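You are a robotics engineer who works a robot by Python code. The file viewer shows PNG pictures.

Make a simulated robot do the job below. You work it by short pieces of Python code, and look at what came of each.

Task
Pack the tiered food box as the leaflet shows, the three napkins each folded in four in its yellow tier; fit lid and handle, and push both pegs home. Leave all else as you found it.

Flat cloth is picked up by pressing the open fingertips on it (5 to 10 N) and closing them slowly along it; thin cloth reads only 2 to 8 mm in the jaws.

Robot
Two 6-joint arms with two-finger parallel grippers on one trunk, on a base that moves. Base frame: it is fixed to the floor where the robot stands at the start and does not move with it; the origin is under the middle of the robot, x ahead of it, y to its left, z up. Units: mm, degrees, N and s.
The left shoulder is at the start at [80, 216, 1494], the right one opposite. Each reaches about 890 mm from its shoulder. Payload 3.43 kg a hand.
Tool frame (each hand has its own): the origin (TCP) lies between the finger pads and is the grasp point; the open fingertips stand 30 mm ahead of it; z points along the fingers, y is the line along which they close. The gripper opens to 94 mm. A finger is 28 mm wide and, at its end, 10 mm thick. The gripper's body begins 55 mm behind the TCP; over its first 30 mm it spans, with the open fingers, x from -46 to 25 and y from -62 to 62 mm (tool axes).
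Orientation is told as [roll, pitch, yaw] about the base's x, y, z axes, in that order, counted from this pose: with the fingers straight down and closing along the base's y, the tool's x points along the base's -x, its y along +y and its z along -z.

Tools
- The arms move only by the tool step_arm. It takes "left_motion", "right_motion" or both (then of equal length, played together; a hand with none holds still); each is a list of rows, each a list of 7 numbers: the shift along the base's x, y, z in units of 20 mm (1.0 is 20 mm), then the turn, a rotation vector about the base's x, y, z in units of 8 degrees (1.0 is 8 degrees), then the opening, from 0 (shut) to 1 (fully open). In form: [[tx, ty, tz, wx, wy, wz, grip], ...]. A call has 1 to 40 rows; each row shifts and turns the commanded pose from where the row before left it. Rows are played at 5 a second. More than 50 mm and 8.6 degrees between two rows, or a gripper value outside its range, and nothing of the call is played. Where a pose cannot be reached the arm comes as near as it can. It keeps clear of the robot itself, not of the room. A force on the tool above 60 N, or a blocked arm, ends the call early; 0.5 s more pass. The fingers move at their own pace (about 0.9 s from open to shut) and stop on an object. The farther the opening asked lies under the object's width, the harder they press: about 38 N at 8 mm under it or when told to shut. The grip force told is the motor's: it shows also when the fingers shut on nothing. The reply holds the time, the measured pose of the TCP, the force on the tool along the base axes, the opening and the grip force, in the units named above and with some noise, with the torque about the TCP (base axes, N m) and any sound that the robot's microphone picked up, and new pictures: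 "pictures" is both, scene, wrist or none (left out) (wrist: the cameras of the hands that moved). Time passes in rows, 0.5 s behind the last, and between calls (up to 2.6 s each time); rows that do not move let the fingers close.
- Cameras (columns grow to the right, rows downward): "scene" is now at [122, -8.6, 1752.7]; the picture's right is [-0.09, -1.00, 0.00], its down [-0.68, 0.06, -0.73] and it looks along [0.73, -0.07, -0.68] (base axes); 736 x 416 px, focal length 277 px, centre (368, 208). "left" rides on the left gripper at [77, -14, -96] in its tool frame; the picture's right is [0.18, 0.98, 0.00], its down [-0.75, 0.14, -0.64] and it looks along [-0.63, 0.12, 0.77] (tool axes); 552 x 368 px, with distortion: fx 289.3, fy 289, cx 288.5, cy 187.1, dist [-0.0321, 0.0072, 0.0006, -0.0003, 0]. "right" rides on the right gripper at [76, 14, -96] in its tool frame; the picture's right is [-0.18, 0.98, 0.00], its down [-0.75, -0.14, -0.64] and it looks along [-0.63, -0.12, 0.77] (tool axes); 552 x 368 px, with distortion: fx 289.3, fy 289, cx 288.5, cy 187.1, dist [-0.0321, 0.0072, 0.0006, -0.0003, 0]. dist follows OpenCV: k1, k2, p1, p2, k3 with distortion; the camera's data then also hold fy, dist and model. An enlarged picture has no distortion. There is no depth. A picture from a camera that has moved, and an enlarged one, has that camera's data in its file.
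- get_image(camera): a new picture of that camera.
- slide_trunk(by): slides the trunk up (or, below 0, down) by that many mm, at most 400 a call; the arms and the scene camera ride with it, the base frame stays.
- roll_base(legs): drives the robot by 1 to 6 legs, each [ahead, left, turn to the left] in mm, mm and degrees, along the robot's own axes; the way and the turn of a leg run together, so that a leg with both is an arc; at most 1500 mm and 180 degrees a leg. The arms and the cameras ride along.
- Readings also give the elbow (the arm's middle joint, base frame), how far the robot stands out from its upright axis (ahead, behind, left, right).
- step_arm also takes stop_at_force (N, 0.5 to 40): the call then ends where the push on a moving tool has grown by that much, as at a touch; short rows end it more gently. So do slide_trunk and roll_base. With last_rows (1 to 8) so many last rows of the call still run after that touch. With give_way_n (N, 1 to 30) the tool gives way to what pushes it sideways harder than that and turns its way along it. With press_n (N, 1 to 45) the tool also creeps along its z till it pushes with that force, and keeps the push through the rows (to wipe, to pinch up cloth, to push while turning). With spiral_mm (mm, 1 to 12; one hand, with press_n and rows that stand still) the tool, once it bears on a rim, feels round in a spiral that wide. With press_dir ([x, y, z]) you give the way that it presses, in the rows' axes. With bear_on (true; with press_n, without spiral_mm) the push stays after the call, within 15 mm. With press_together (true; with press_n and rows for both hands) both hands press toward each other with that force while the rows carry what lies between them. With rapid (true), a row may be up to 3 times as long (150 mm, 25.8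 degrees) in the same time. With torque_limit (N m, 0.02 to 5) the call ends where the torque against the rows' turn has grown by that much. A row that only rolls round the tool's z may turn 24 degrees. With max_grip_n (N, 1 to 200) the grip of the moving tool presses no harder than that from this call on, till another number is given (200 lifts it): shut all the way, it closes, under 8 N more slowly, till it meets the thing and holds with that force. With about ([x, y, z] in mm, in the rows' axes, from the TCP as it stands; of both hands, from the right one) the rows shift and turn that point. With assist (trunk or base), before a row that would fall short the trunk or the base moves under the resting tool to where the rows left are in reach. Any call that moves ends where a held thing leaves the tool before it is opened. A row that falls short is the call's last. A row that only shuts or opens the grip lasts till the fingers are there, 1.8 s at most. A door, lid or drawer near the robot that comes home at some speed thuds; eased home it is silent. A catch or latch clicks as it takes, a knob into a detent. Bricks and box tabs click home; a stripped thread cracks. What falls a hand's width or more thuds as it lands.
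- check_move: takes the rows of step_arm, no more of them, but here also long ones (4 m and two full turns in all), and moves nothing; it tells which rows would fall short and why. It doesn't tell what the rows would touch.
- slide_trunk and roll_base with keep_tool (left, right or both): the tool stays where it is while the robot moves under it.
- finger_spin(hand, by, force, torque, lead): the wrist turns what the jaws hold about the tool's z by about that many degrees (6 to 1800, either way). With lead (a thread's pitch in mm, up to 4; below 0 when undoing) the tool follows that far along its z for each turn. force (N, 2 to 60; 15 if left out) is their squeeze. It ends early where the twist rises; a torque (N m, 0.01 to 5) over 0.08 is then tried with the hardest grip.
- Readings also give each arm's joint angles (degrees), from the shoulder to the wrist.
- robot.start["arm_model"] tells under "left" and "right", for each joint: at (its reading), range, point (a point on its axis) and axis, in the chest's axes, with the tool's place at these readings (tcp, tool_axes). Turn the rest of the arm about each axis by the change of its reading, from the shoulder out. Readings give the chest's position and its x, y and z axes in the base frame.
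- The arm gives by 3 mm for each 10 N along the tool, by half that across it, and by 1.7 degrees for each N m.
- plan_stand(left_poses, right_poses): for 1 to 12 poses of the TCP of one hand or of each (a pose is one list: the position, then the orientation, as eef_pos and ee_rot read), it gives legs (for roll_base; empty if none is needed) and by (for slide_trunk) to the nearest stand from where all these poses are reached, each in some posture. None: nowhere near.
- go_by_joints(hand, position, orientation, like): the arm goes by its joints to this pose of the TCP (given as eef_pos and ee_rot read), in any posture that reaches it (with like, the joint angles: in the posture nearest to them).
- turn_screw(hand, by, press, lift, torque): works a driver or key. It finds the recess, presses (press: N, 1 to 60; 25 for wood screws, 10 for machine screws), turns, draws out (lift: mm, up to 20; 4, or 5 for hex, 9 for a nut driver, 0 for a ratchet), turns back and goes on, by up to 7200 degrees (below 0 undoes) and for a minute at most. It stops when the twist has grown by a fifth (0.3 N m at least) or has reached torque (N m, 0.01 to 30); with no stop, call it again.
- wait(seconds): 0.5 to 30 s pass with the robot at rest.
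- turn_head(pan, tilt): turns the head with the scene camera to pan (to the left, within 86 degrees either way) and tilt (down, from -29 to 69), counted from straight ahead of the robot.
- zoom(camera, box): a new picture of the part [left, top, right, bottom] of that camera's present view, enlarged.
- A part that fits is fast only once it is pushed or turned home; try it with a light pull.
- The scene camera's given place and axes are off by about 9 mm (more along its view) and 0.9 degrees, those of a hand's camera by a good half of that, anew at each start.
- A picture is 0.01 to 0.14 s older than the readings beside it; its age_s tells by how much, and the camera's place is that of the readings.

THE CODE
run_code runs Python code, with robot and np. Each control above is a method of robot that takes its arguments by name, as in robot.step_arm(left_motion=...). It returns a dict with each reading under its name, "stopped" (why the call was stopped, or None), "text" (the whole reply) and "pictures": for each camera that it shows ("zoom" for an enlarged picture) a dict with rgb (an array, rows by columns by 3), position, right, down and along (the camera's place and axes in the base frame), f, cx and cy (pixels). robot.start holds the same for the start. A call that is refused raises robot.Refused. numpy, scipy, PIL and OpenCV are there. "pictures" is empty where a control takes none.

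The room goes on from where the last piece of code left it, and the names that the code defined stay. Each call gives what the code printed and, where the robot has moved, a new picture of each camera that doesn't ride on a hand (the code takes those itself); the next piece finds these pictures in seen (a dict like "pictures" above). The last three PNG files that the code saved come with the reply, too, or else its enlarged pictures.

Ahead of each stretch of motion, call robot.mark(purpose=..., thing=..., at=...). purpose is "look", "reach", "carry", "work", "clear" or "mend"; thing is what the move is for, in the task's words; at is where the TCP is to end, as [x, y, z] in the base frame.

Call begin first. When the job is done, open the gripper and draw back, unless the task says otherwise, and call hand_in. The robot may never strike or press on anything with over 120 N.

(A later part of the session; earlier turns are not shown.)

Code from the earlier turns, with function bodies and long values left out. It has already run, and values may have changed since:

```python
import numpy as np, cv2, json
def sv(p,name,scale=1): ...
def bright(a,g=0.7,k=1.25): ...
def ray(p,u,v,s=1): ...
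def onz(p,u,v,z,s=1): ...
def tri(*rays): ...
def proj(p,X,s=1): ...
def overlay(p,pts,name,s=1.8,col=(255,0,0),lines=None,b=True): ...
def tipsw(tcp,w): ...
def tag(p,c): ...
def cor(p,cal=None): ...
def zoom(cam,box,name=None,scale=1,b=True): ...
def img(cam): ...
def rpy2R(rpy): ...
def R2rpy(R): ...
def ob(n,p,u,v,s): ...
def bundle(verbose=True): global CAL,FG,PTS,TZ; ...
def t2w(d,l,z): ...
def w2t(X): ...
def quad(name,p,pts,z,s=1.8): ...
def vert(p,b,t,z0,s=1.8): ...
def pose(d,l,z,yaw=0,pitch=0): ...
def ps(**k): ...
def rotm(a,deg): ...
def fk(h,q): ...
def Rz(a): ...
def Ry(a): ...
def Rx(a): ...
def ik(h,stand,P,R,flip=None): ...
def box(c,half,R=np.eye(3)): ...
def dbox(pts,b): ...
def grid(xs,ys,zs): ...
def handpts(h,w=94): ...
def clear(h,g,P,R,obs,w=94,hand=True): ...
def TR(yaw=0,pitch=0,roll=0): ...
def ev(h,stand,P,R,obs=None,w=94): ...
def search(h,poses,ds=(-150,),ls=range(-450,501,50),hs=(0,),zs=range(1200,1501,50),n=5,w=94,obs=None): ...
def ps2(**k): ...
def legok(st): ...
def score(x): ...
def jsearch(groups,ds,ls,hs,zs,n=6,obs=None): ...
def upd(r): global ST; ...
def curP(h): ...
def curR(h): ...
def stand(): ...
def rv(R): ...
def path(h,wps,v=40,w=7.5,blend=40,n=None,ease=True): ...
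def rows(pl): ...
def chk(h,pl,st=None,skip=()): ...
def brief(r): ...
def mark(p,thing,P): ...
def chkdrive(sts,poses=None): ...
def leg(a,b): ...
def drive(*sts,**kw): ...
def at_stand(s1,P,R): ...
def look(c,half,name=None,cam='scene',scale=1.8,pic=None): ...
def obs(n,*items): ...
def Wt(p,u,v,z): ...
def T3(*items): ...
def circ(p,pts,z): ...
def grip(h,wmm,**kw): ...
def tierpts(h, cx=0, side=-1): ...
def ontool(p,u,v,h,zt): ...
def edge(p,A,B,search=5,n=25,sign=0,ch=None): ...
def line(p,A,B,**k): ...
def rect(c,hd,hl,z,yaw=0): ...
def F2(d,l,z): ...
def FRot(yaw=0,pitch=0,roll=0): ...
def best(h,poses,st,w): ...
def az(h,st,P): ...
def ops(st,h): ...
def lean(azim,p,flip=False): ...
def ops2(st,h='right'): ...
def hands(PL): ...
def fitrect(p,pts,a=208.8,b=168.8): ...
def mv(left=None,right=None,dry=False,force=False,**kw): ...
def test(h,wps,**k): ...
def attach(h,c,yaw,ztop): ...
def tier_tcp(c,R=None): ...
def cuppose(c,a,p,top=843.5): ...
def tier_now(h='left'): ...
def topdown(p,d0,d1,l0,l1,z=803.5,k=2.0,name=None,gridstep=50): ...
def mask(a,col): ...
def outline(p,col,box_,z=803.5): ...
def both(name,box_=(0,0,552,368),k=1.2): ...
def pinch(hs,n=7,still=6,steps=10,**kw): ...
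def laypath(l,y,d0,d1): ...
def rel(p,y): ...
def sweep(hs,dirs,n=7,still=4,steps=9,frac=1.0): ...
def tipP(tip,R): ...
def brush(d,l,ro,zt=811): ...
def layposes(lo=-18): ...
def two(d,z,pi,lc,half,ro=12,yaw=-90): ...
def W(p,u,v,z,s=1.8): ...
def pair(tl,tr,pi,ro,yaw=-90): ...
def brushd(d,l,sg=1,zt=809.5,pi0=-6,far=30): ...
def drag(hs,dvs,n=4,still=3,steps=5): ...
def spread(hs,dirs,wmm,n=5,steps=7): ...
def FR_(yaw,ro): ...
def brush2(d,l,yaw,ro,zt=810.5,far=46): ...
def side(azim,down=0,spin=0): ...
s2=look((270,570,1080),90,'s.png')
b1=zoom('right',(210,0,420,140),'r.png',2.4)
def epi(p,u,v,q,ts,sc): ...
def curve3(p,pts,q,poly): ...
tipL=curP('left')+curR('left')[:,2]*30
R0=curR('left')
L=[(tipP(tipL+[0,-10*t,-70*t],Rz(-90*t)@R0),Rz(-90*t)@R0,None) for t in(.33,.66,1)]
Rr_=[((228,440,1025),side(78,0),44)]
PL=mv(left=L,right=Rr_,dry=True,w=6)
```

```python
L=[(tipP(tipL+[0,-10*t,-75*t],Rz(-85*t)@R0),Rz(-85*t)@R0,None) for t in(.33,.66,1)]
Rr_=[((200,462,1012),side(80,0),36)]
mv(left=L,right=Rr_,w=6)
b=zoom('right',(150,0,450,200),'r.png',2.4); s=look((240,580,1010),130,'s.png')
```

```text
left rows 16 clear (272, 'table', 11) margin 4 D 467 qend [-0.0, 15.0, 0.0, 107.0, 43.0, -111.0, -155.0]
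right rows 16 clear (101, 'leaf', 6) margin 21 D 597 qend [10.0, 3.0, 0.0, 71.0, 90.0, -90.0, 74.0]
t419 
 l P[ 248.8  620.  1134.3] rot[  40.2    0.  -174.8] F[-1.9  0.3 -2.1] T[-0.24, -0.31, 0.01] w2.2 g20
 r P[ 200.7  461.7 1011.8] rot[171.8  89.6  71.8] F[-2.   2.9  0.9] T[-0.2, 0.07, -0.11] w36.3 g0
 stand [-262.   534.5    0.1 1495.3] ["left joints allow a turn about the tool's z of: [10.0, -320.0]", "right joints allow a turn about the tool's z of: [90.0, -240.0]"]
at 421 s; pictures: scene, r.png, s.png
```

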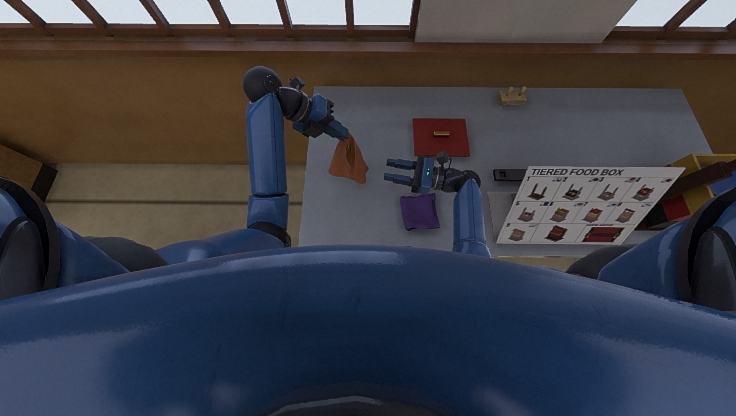

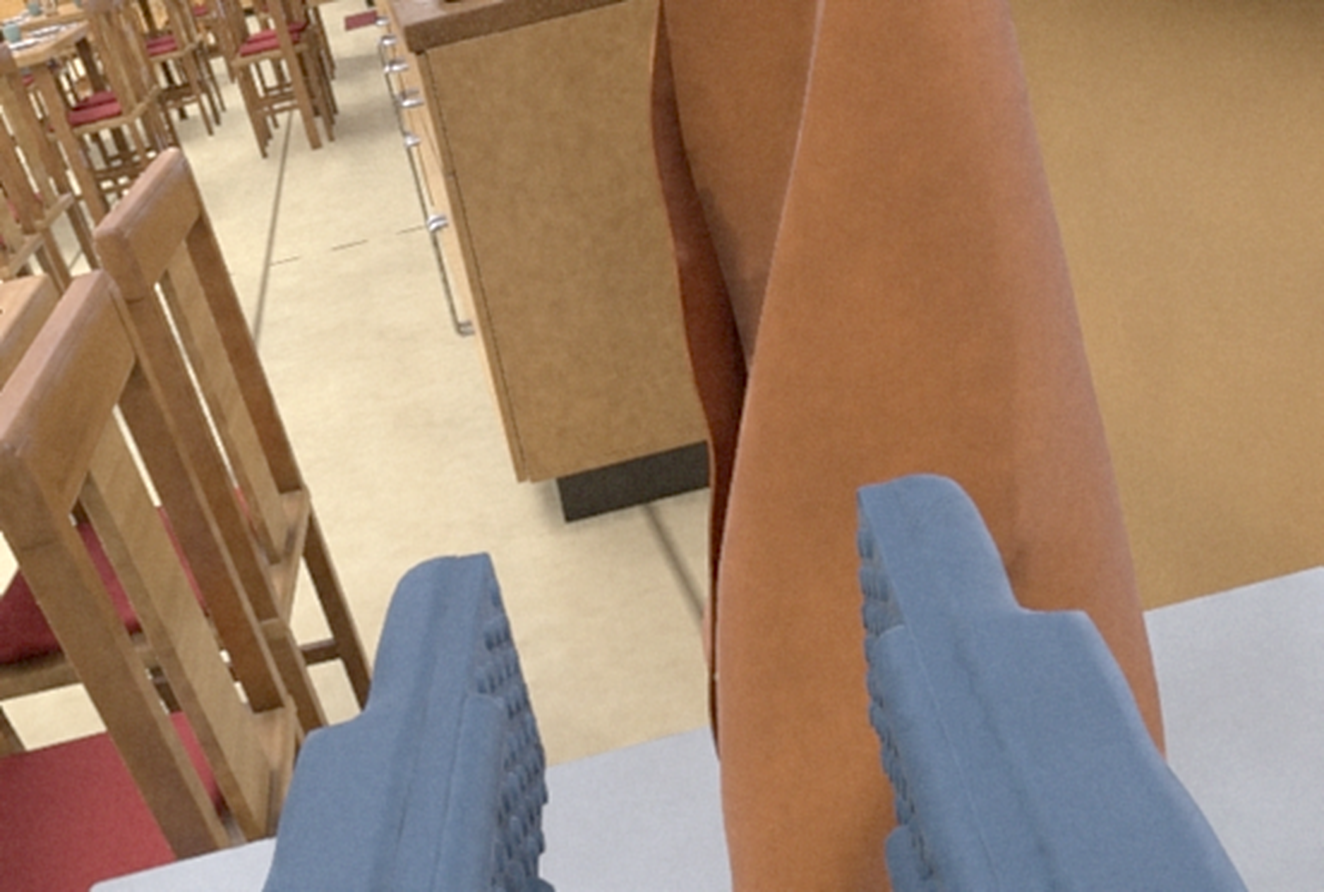

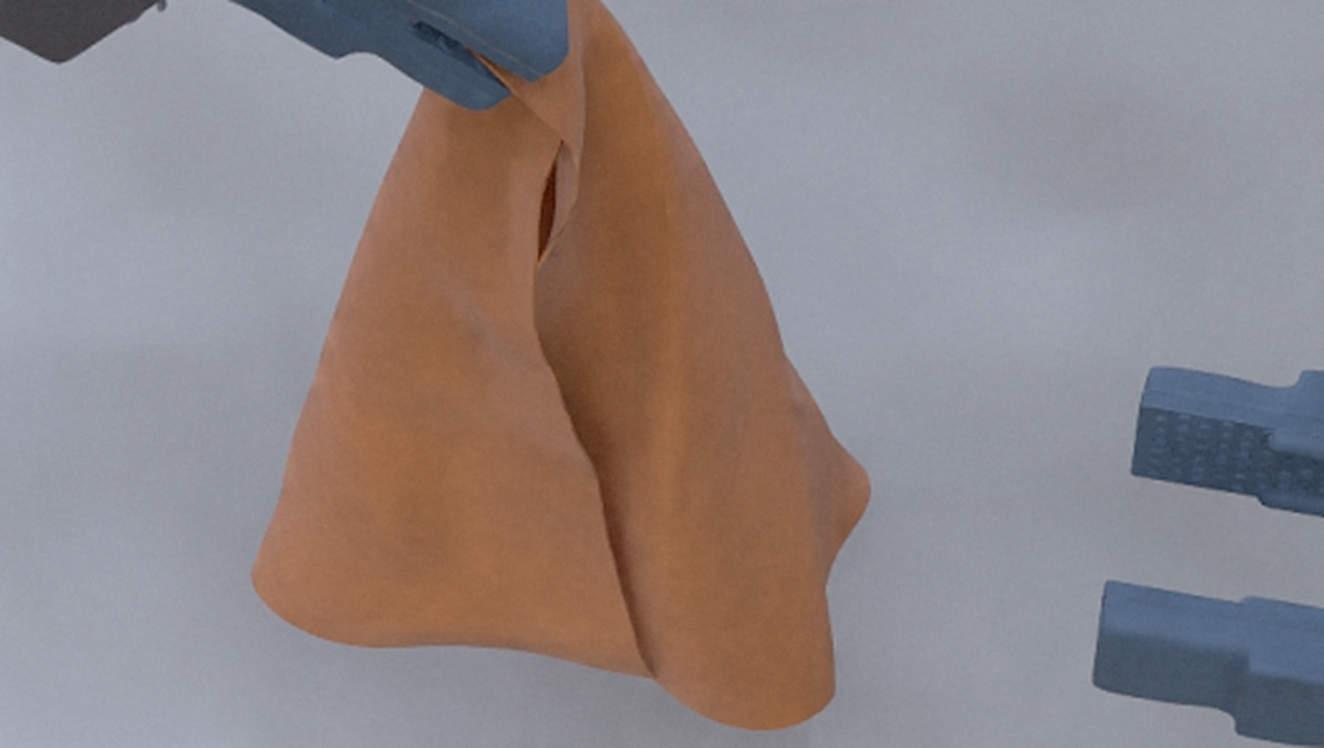

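```python
fl=curve3(s,[(537,330),(560,390),(595,470),(612,555),(635,630),(655,677)],b,[(662,0),(651,90),(665,190),(688,350),(709,450),(711,560),(706,630),(716,750)])
s2=look((215,575,1000),55,'s.png'); b2=zoom('right',(270,50,370,170),'r.png',2.0)
a=zoom('left',(0,0,552,368),'l.png',2.4)
```

```text
(537, 330) [ 229.2  601.7 1044.5] [0.0, 0.0]
(560, 390) [ 228.6  598.8 1023.5] [0.1, 0.1]
(595, 470) [228.8 594.  991.9] [0.0, 0.0]
(612, 555) [225.2 592.1 962.9] [0.0, 0.0]
(635, 630) [221.3 588.6 936.8] [0.1, 0.1]
(655, 677) [218.1 585.2 926.3] [2.4, 2.4]
at 423 s; pictures: s.png, r.png, l.png
```

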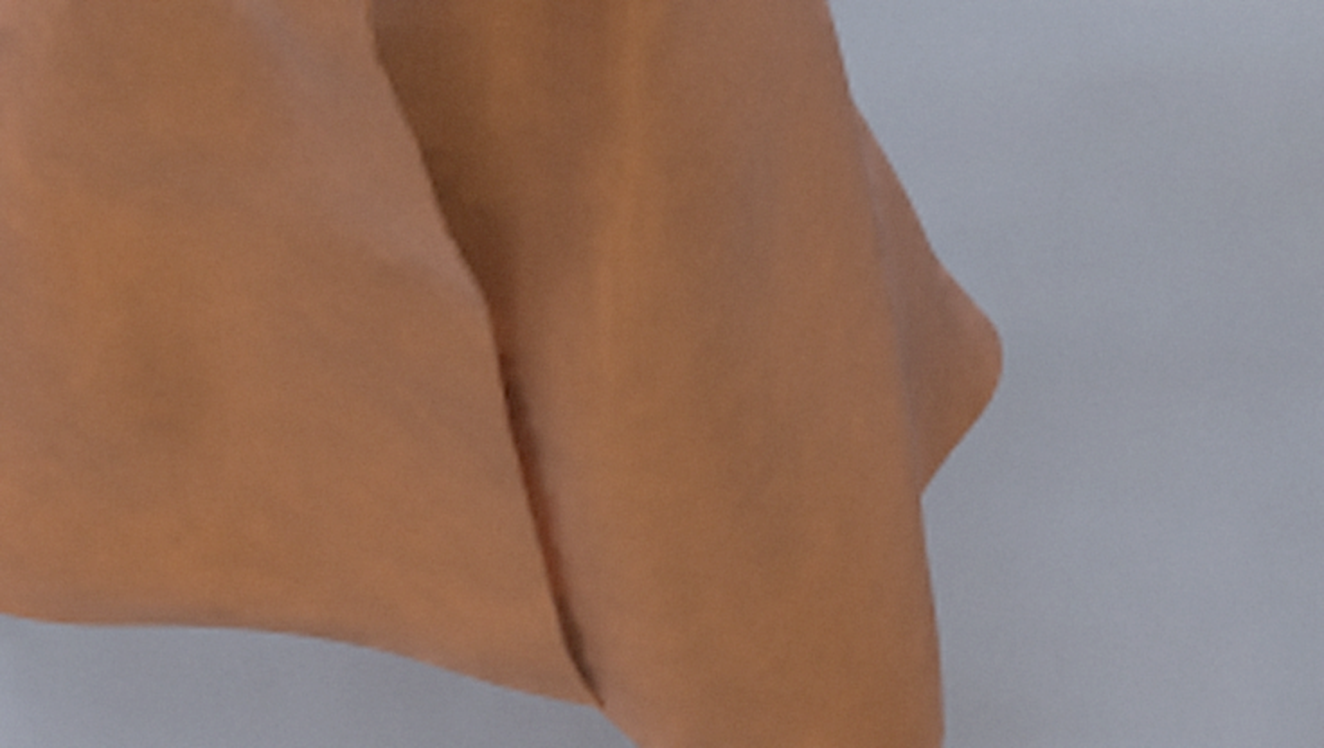

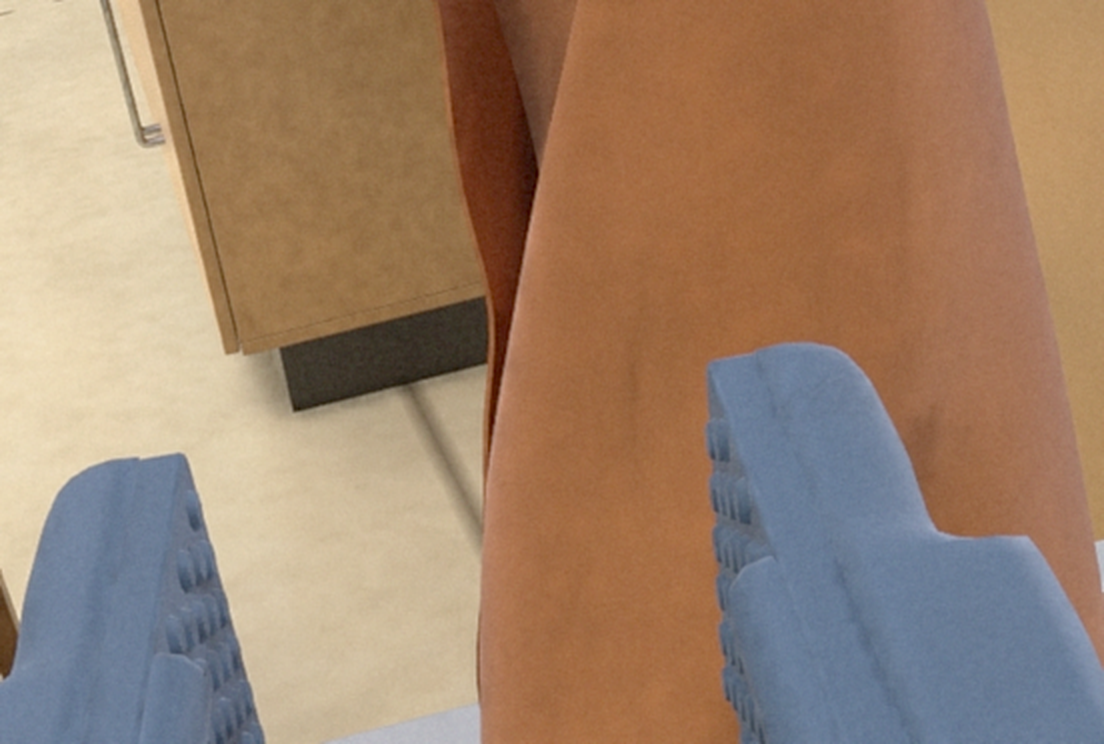

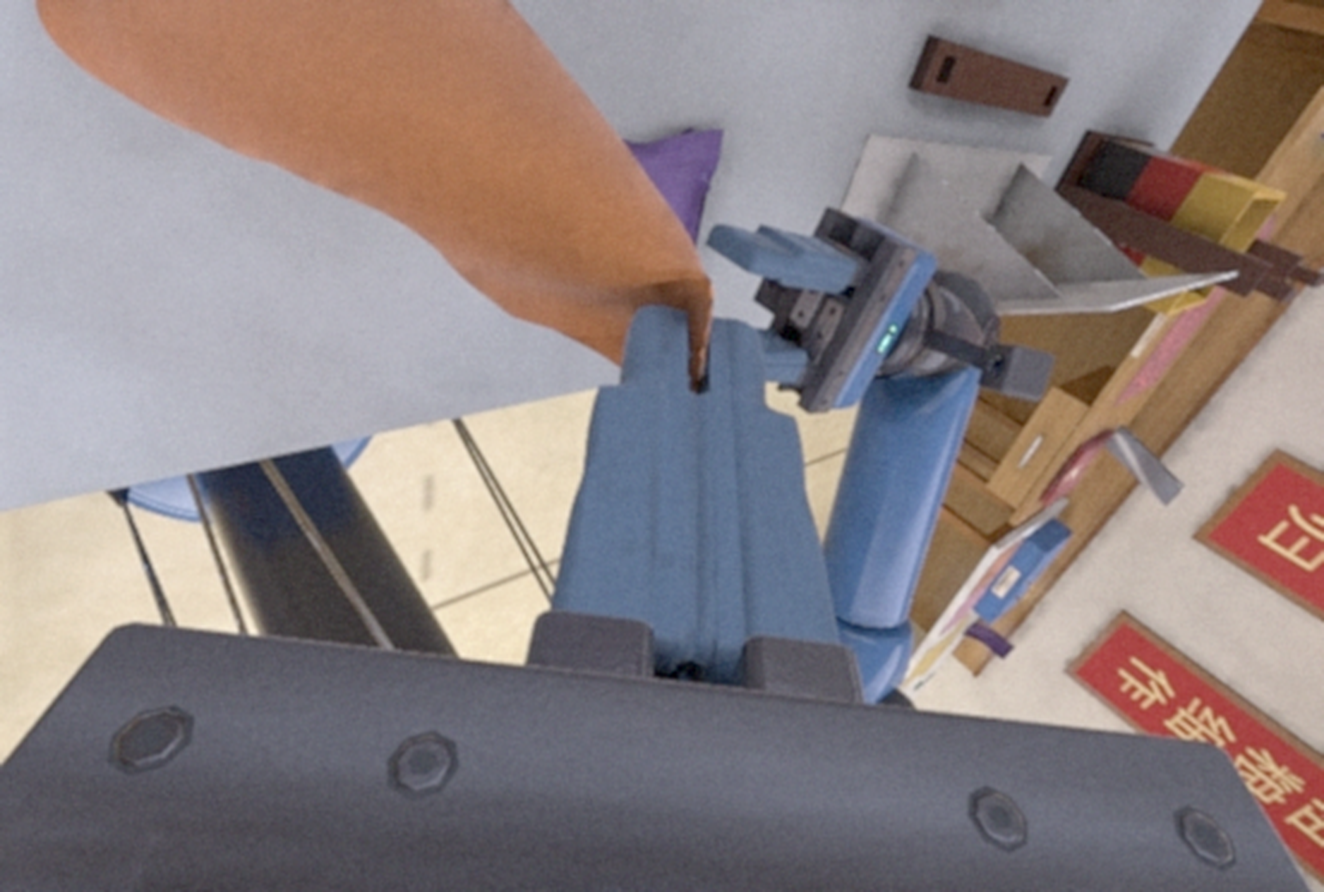

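```python
b=zoom('right',(0,0,552,368),'r.png',2.4); s=look((240,600,950),200,'s.png')
r=upd(robot.wait(seconds=0.5)); brief(r)
```

```text
t423 
 l P[ 248.9  619.9 1133.9] rot[  40.2   -0.1 -174.8] F[-0.8  0.8 -2. ] T[-0.28, -0.17, -0.08] w2.2 g19
 r P[ 201.   461.7 1011.7] rot[170.9  89.6  71. ] F[-2.1  2.8  0.7] T[-0.16, 0.06, -0.11] w36.3 g0
 stand [-262.1  534.7    0.1 1495.3]
at 423 s; pictures: scene, r.png, s.png
```

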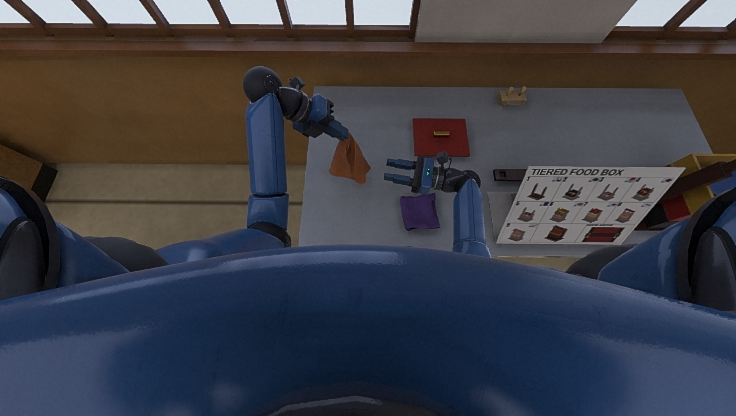

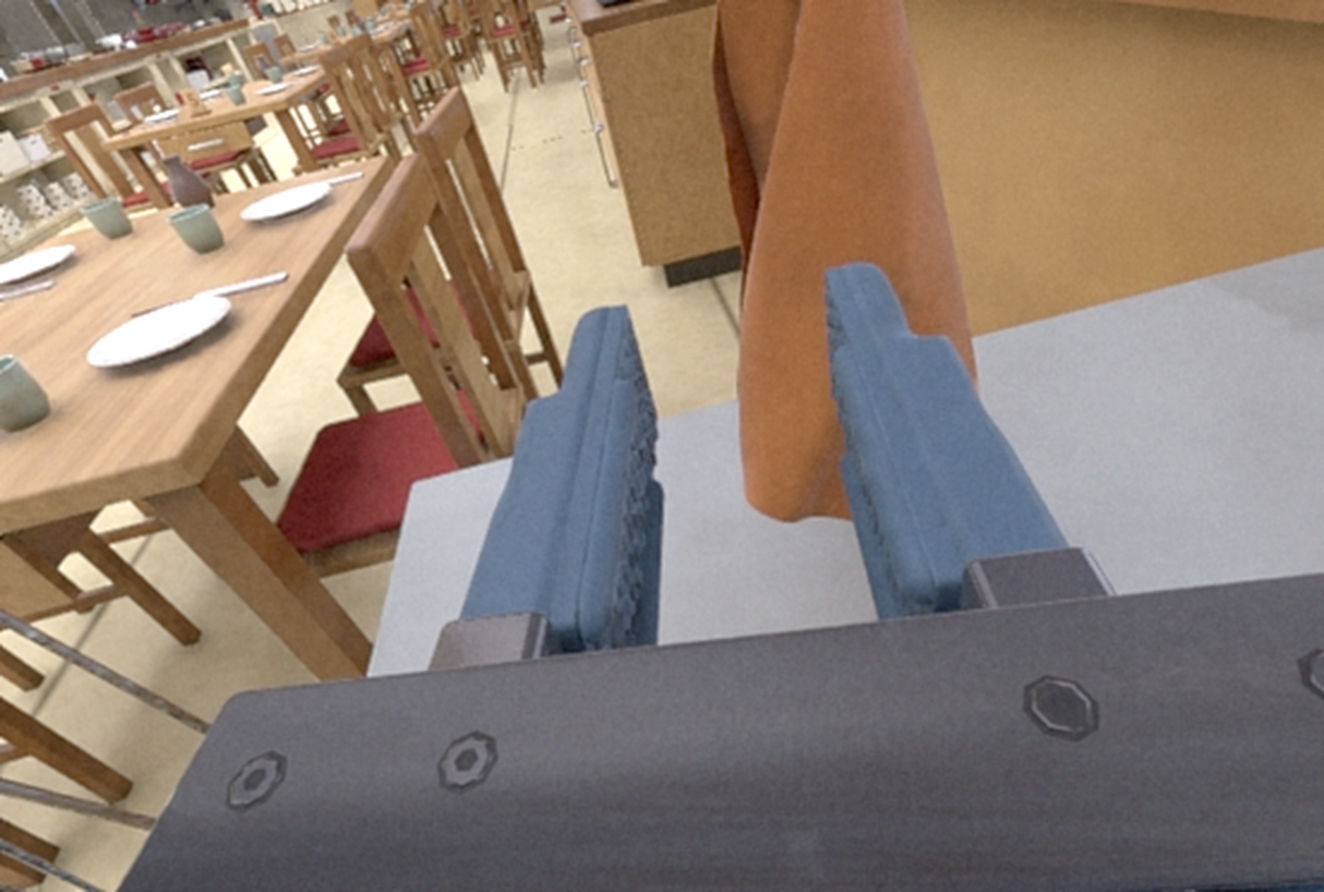

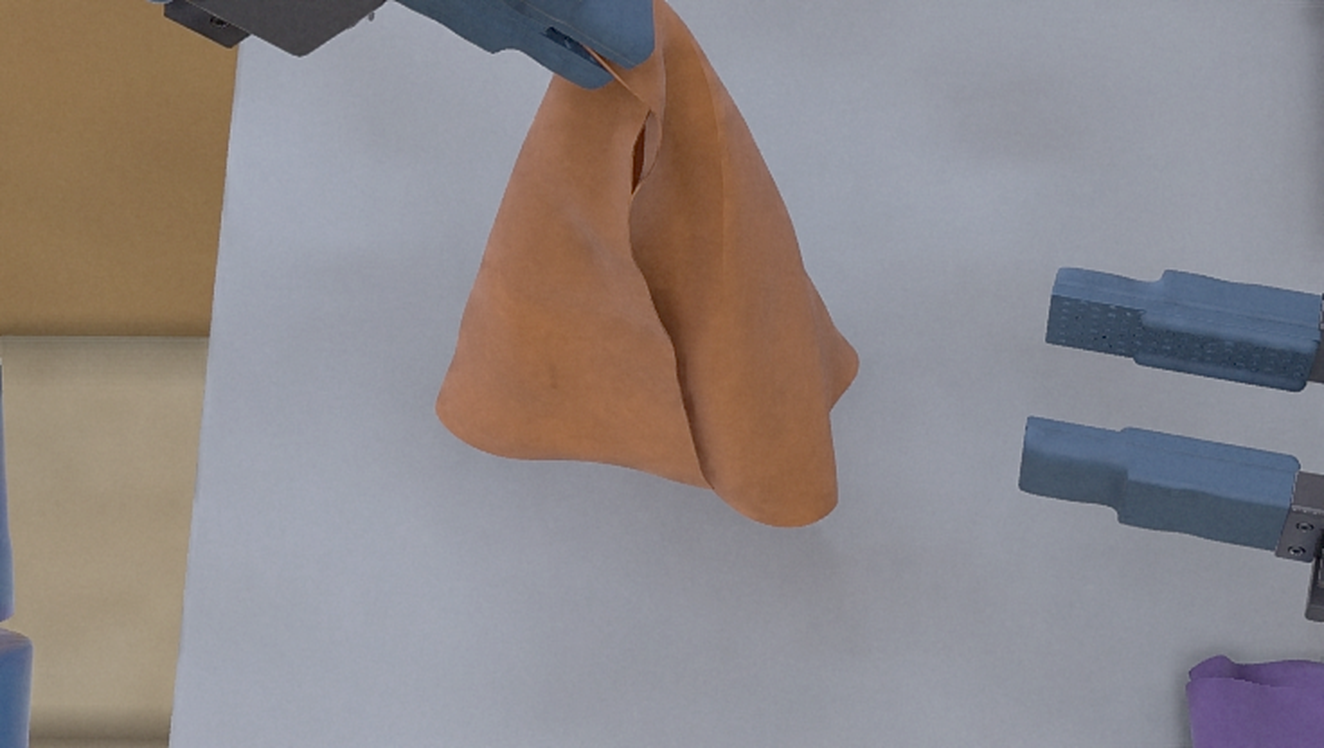

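```python
R=side(55,0); e55=R[:,2]
E0=np.array([228.7,599.,1020])
Rr_=[(tipP(E0-65*e55,R),R,30)]
PL=mv(left=[(None,None,None)],right=Rr_,dry=True,w=6,v=20); print(hands(PL))
mv(right=Rr_,w=6,v=20,quiet=True)
b3=zoom('right',(150,0,450,280),'r.png',2.4); s=look((240,600,950),160,'s.png')
```

```text
left rows 6 clear (277, 'table', 0) margin 4 D 467 qend [0.0, 15.0, 0.0, 107.0, 43.0, -111.0, -155.0]
right rows 6 clear (106, 'leaf', 0) margin 25 D 600 qend [-8.0, -15.0, 0.0, 90.0, 103.0, -49.0, 70.0]
every row is in reach
(154, 6)
t425 
 l P[ 249.   619.8 1133.9] rot[  40.2   -0.1 -174.8] F[-0.7  0.7 -2.3] T[-0.29, -0.14, -0.07] w2.2 g19
 r P[ 173.8  520.9 1019.7] rot[   9.    89.5 -116.1] F[-1.3  1.6 -1.3] T[-0.07, -0.25, 0.0] w30.3 g0
 stand [-262.   534.5    0.1 1495.3] ["right joints allow a turn about the tool's z of: [100.0, -240.0]"]
at 426 s; pictures: scene, r.png, s.png
```

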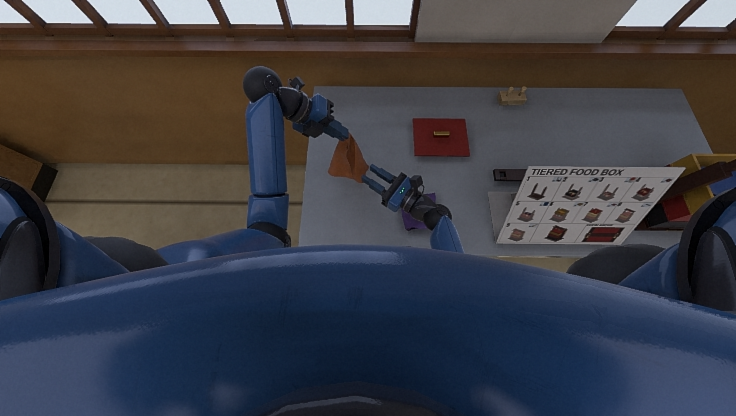

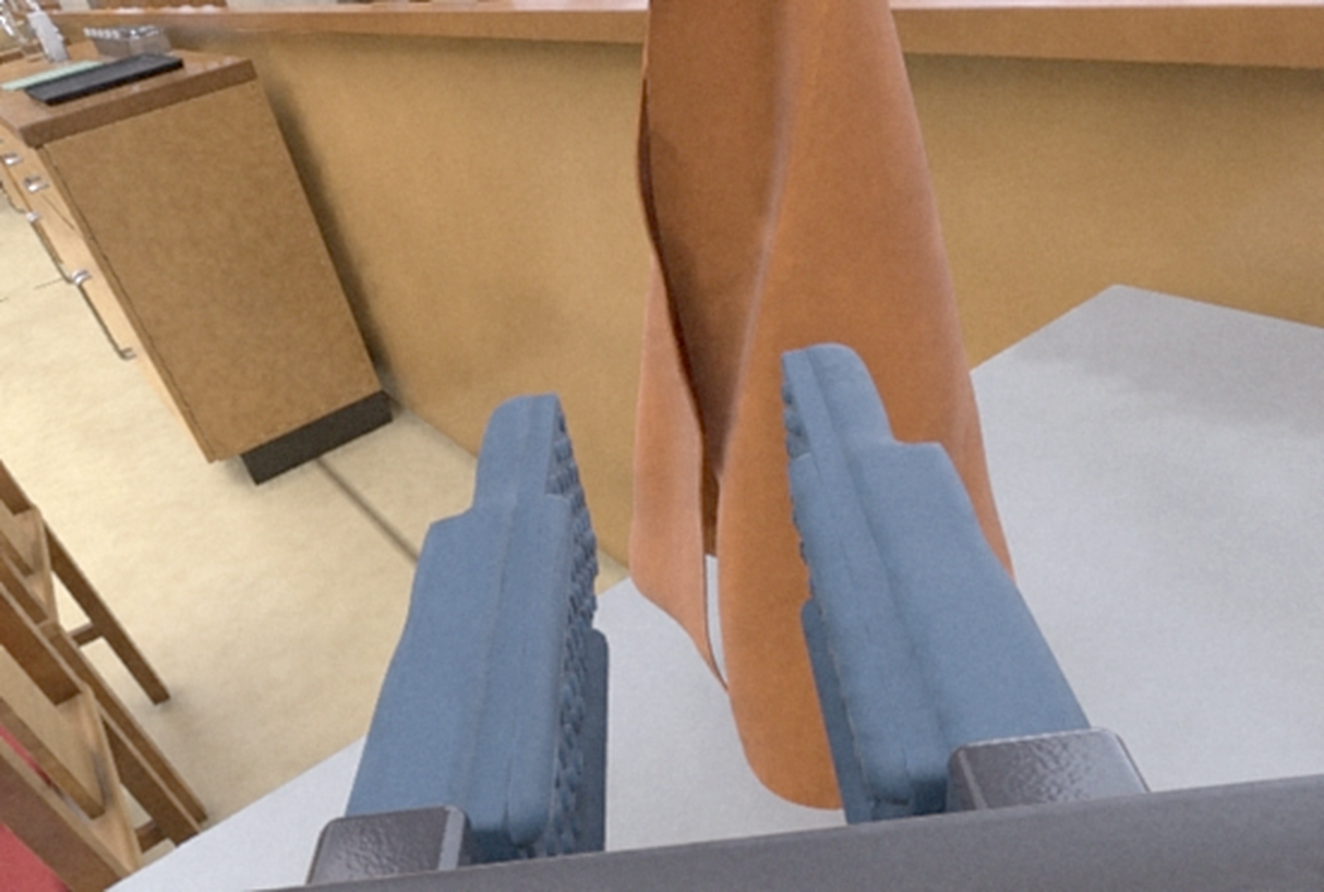

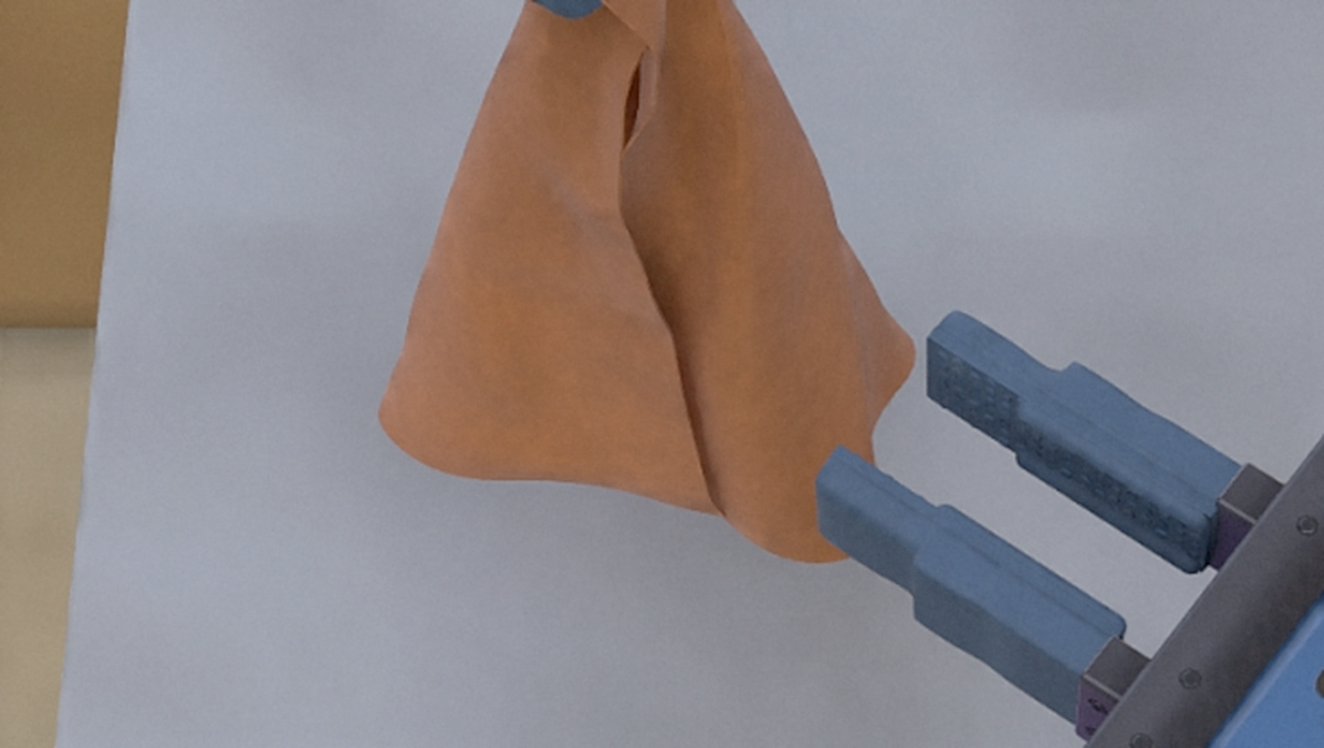

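```python
print(T3((b3,728,692),(s,723,516)))
fl=curve3(b3,[(638,150),(652,240),(690,385),(703,470),(705,560),(709,640),(728,692)],s,[(622,215),(650,285),(672,330),(683,400),(700,460),(712,500),(723,516)])
bo=curve3(b3,[(700,648),(670,615),(632,582)],s,[(723,516),(660,500),(600,484),(540,478),(470,477),(420,462),(382,425)])
lb=curve3(b3,[(722,480),(719,560),(724,660),(745,755),(790,800)],s,[(723,516),(760,548),(810,562),(850,555)])
```

```text
(array([218.7, 586.2, 916.7]), [0.1, 0.1])
(638, 150) [ 227.1  601.7 1046.8] [0.8, 0.8]
(652, 240) [ 226.7  600.  1030.9] [0.0, 0.0]
(690, 385) [ 227.5  595.5 1000.1] [0.1, 0.1]
(703, 470) [226.5 594.  979.3] [0.0, 0.0]
(705, 560) [221.9 592.  956.7] [0.1, 0.1]
(709, 640) [217.2 588.9 935.1] [0.1, 0.1]
(728, 692) [218.8 586.4 916.6] [0.1, 0.1]
(700, 648) [224.6 605.8 915.4] [0.0, 0.0]
(670, 615) [220.  610.9 927.9] [0.0, 0.0]
(632, 582) [208.4 606.2 949.9] [0.0, 0.0]
(722, 480) [ 181.2  547.6 1009. ] [15.8, 15.8]
(719, 560) [207.9 581.4 962. ] [10.5, 10.5]
(724, 660) [215.8 585.3 928.7] [2.6, 2.6]
(745, 755) [209.3 569.2 913.7] [0.0, 0.0]
(790, 800) [219.  565.3 890.2] [0.1, 0.1]
at 426 s; pictures: none, as the robot has not moved
```

```python
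n55=np.array([e55[1],-e55[0],0]); 
def en(e,n,z): return e55*e+n55*n+[0,0,z]
R=side(55,0)
Rr_=[(tipP(en(605,-165,1028),R),R,24,10),(tipP(en(641,-165,1028),R),R,24,8),(tipP(en(637,-164.5,985),R),R,24,10),(tipP(en(628,-166.5,931),R),R,24,10)]
mv(right=Rr_,blend=6)
b3=zoom('right',(150,0,450,280),'r.png',2.4); s=look((230,600,930),120,'s.png')
```

```text
right rows 21 clear (82, 'table', 21) margin 36 D 634 qend [-20.0, 1.0, 0.0, 57.0, 128.0, -46.0, 42.0]
t430 
 l P[ 248.8  620.  1133.9] rot[  40.2   -0.1 -174.8] F[-0.7  0.7 -2.4] T[-0.3, -0.15, -0.07] w2.2 g19
 r P[207.  585.8 931.7] rot[-98.3  89.8 136.6] F[-2.2  1.2  0.1] T[0.01, 0.01, -0.05] w24.4 g0
 stand [-262.1  534.7    0.1 1495.3] ["right joints allow a turn about the tool's z of: [130.0, -210.0]"]
at 430 s; pictures: scene, r.png, s.png
```

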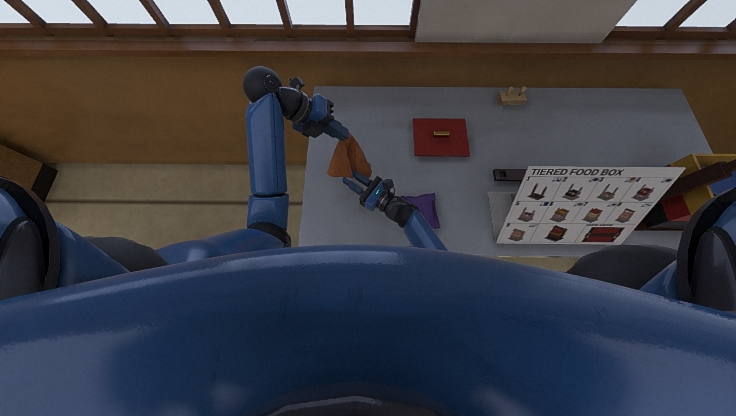

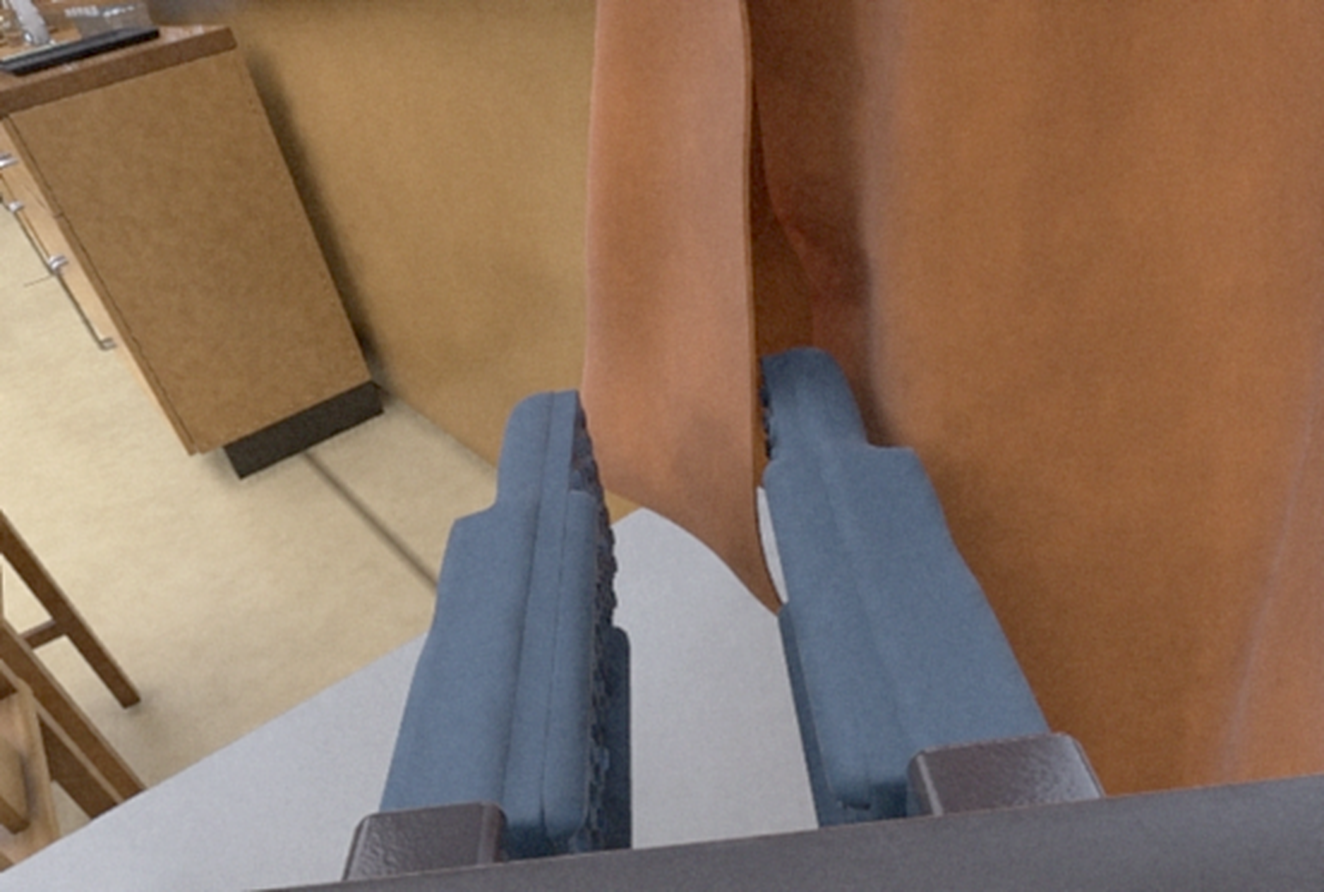

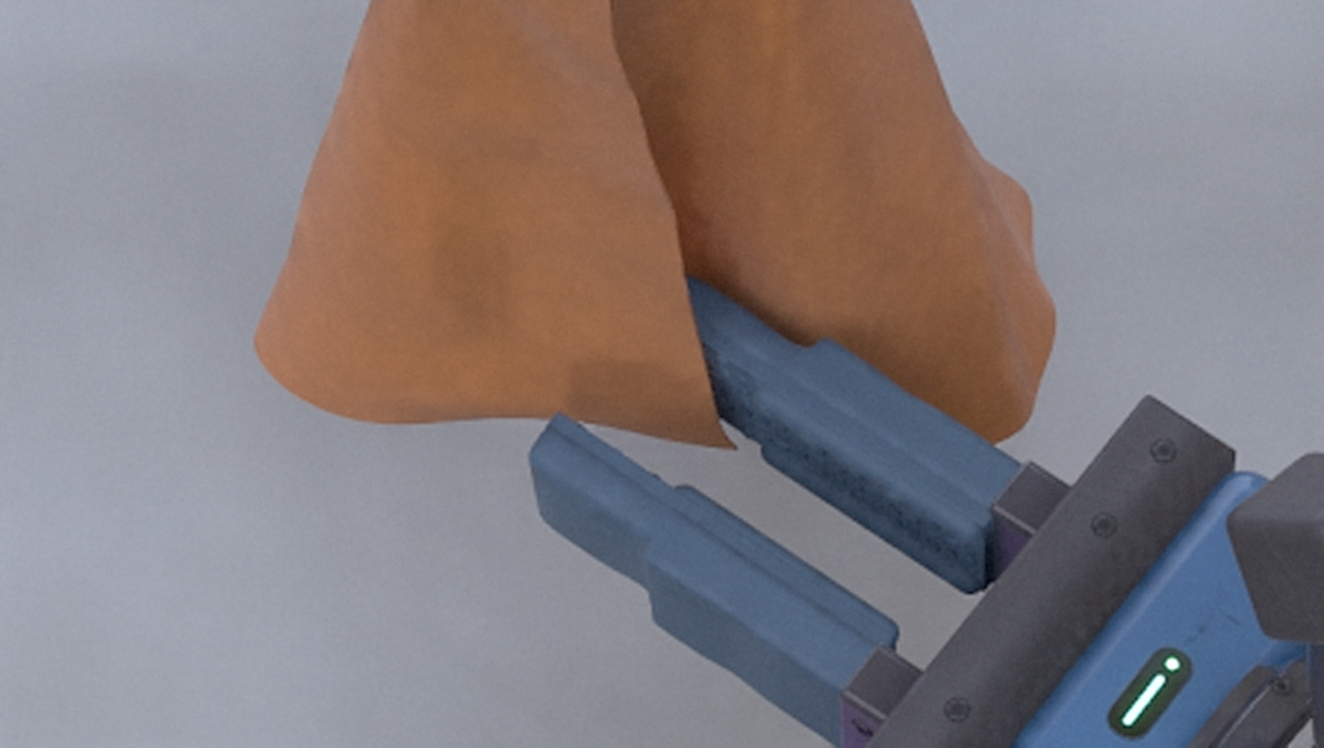

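```python
X,e=T3((b3,780,616),(s,737,448)); print(X,e,X@e55,X@n55)
mv(right=[(tipP(en(635,-165,928),R),R,22,4),(tipP(en(635.5,-162,928),R),R,0,1)],blend=2,hold=2,ease=False,quiet=True)
b3=zoom('right',(150,0,450,280),'r.png',2.4); s=look((230,600,930),120,'s.png')
```

```text
[220.8 587.1 917.1] [0.9, 0.9] 607.5959590559378 -155.83684214830262
t437 
 l P[ 248.9  620.  1133.9] rot[  40.2   -0.1 -174.8] F[-0.7  0.7 -2.3] T[-0.29, -0.14, -0.08] w2.2 g19
 r P[214.6 588.9 927.4] rot[172.3  89.7  47.2] F[-2.3  1.6 -0.9] T[-0.25, -0.02, -0.02] w1.9 g35
 stand [-262.1  534.7    0.1 1495.3] ["right joints allow a turn about the tool's z of: [130.0, -210.0]"]
at 437 s; pictures: scene, r.png, s.png
```

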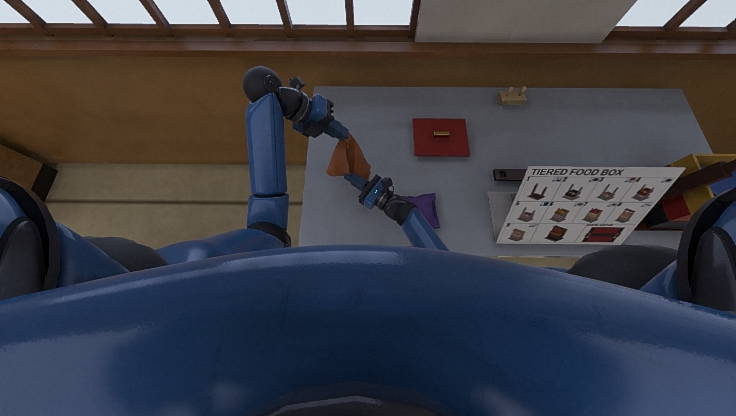

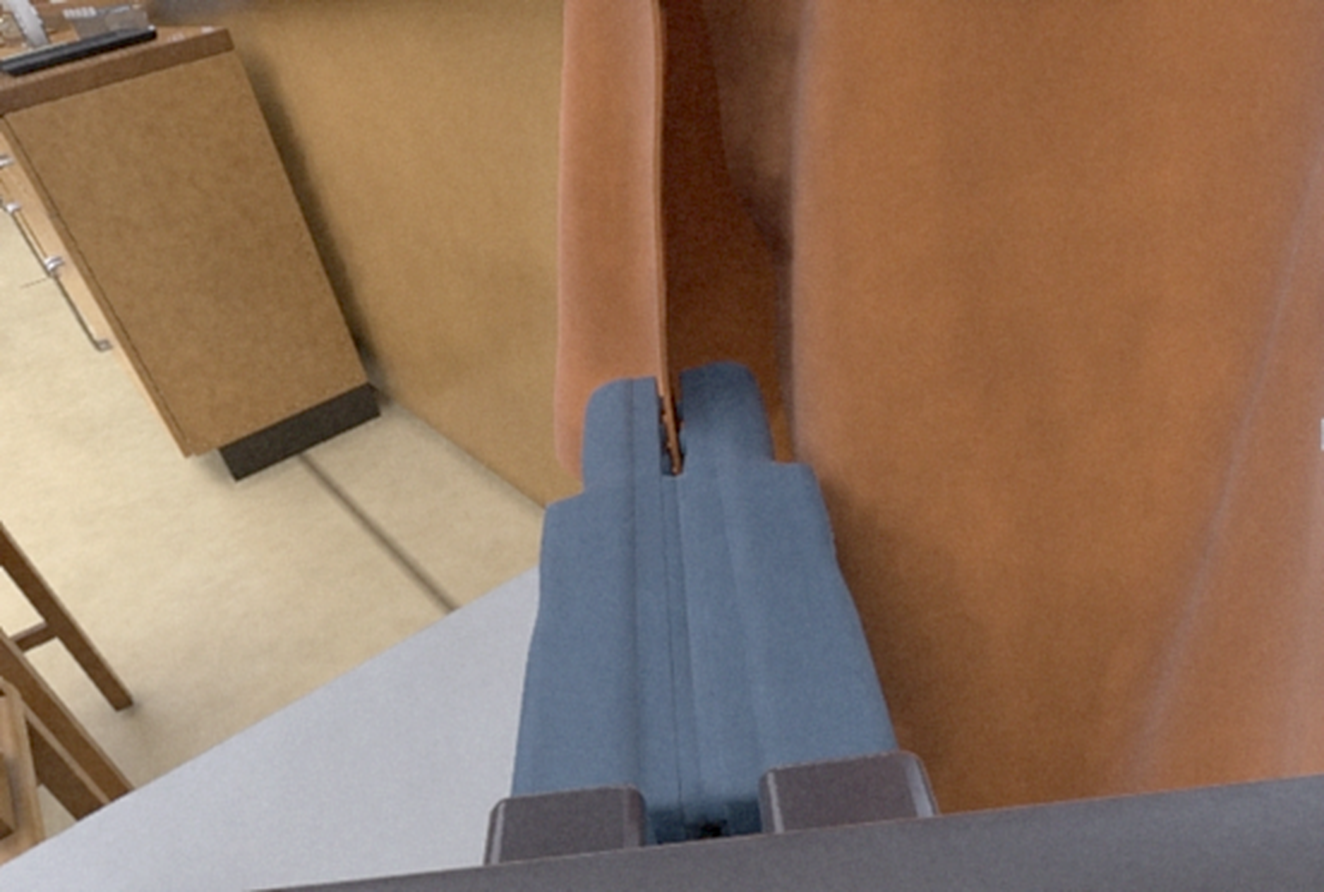

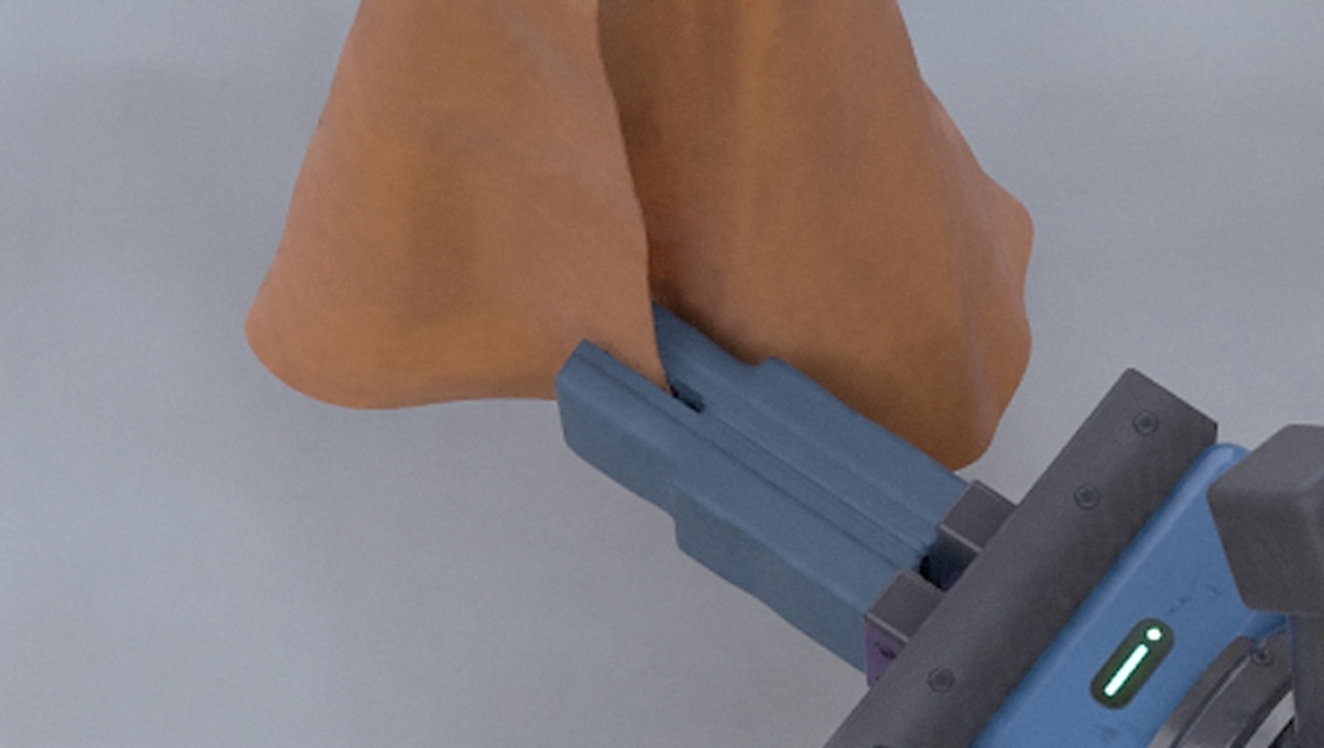

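```python
mark('work','spread the orange napkin',(225,420,1130))
tipL=curP('left')+curR('left')[:,2]*30
Rm=Rz(-12)@TR(-90,8,58); Re=TR(-90,24,16)
Rr_=[(tipP((218,525,968),Rm),Rm,None),(tipP((228,455,1035),TR(-90,18,34)),TR(-90,18,34),None),(tipP((240,428,1100),Re),Re,None)]
L=[(tipP((250,602,1108),TR(-140,12,-34)),TR(-140,12,-34),None),(tipP((245,604,1104),TR(-100,20,-30)),TR(-100,20,-30),None),(tipP((240,605,1100),TR(-60,24,-28)),TR(-60,24,-28),None)]
PL=mv(left=L,right=Rr_,dry=True,w=6,v=20); print(hands(PL))
print([round(np.linalg.norm(x[0]+x[1][:,2]*30-y[0]-y[1][:,2]*30)) for x,y in zip(PL['left'],PL['right'])])
```

```text
left rows 21 clear (270, 'table', 10) margin 4 D 467 qend [-8.0, 2.0, 0.0, 123.0, 22.0, -96.0, -38.0]
right rows 21 clear (78, 'table', 0) margin 13 D 642 qend [-9.0, 4.0, 0.0, 125.0, 11.0, -102.0, 107.0]
every row is in reach
(98, 21)
[185, 182, 178, 173, 169, 166, 163, 161, 160, 158, 156, 156, 155, 156, 158, 160, 163, 165, 167, 171, 175, 177]
at 437 s; pictures: scene
```

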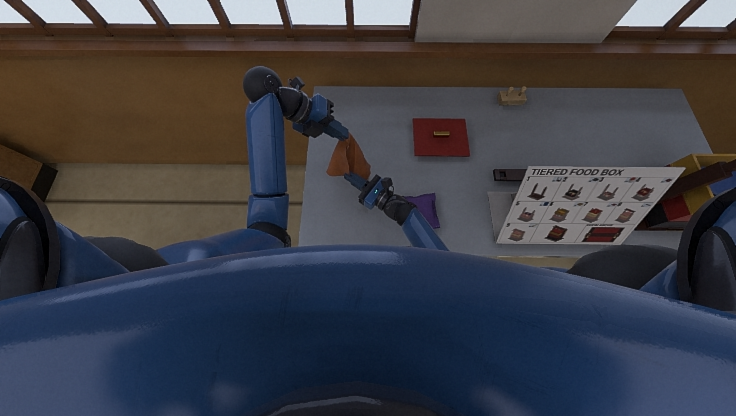

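```python
mv(left=L,right=Rr_,w=6,v=20,quiet=True)
a,b=both('w.png'); s=look((240,520,990),230,'s.png')
```

```text
t442 
 l P[ 227.8  617.5 1124. ] rot[  5.4 -35.8 -55.7] F[ 0.7  1.1 -2.4] T[-0.25, -0.09, -0.15] w2.2 g19
 r P[ 228.4  420.7 1126.6] rot[ 23.9  15.7 -90. ] F[ 0.5  1.  -2.9] T[-0.17, -0.01, -0.01] w1.9 g35
 stand [-262.2  534.6    0.1 1495.3] ["left joints allow a turn about the tool's z of: [130.0, -210.0]", "right joints allow a turn about the tool's z of: [60.0, -270.0]"]
at 442 s; pictures: scene, w.png, s.png
```

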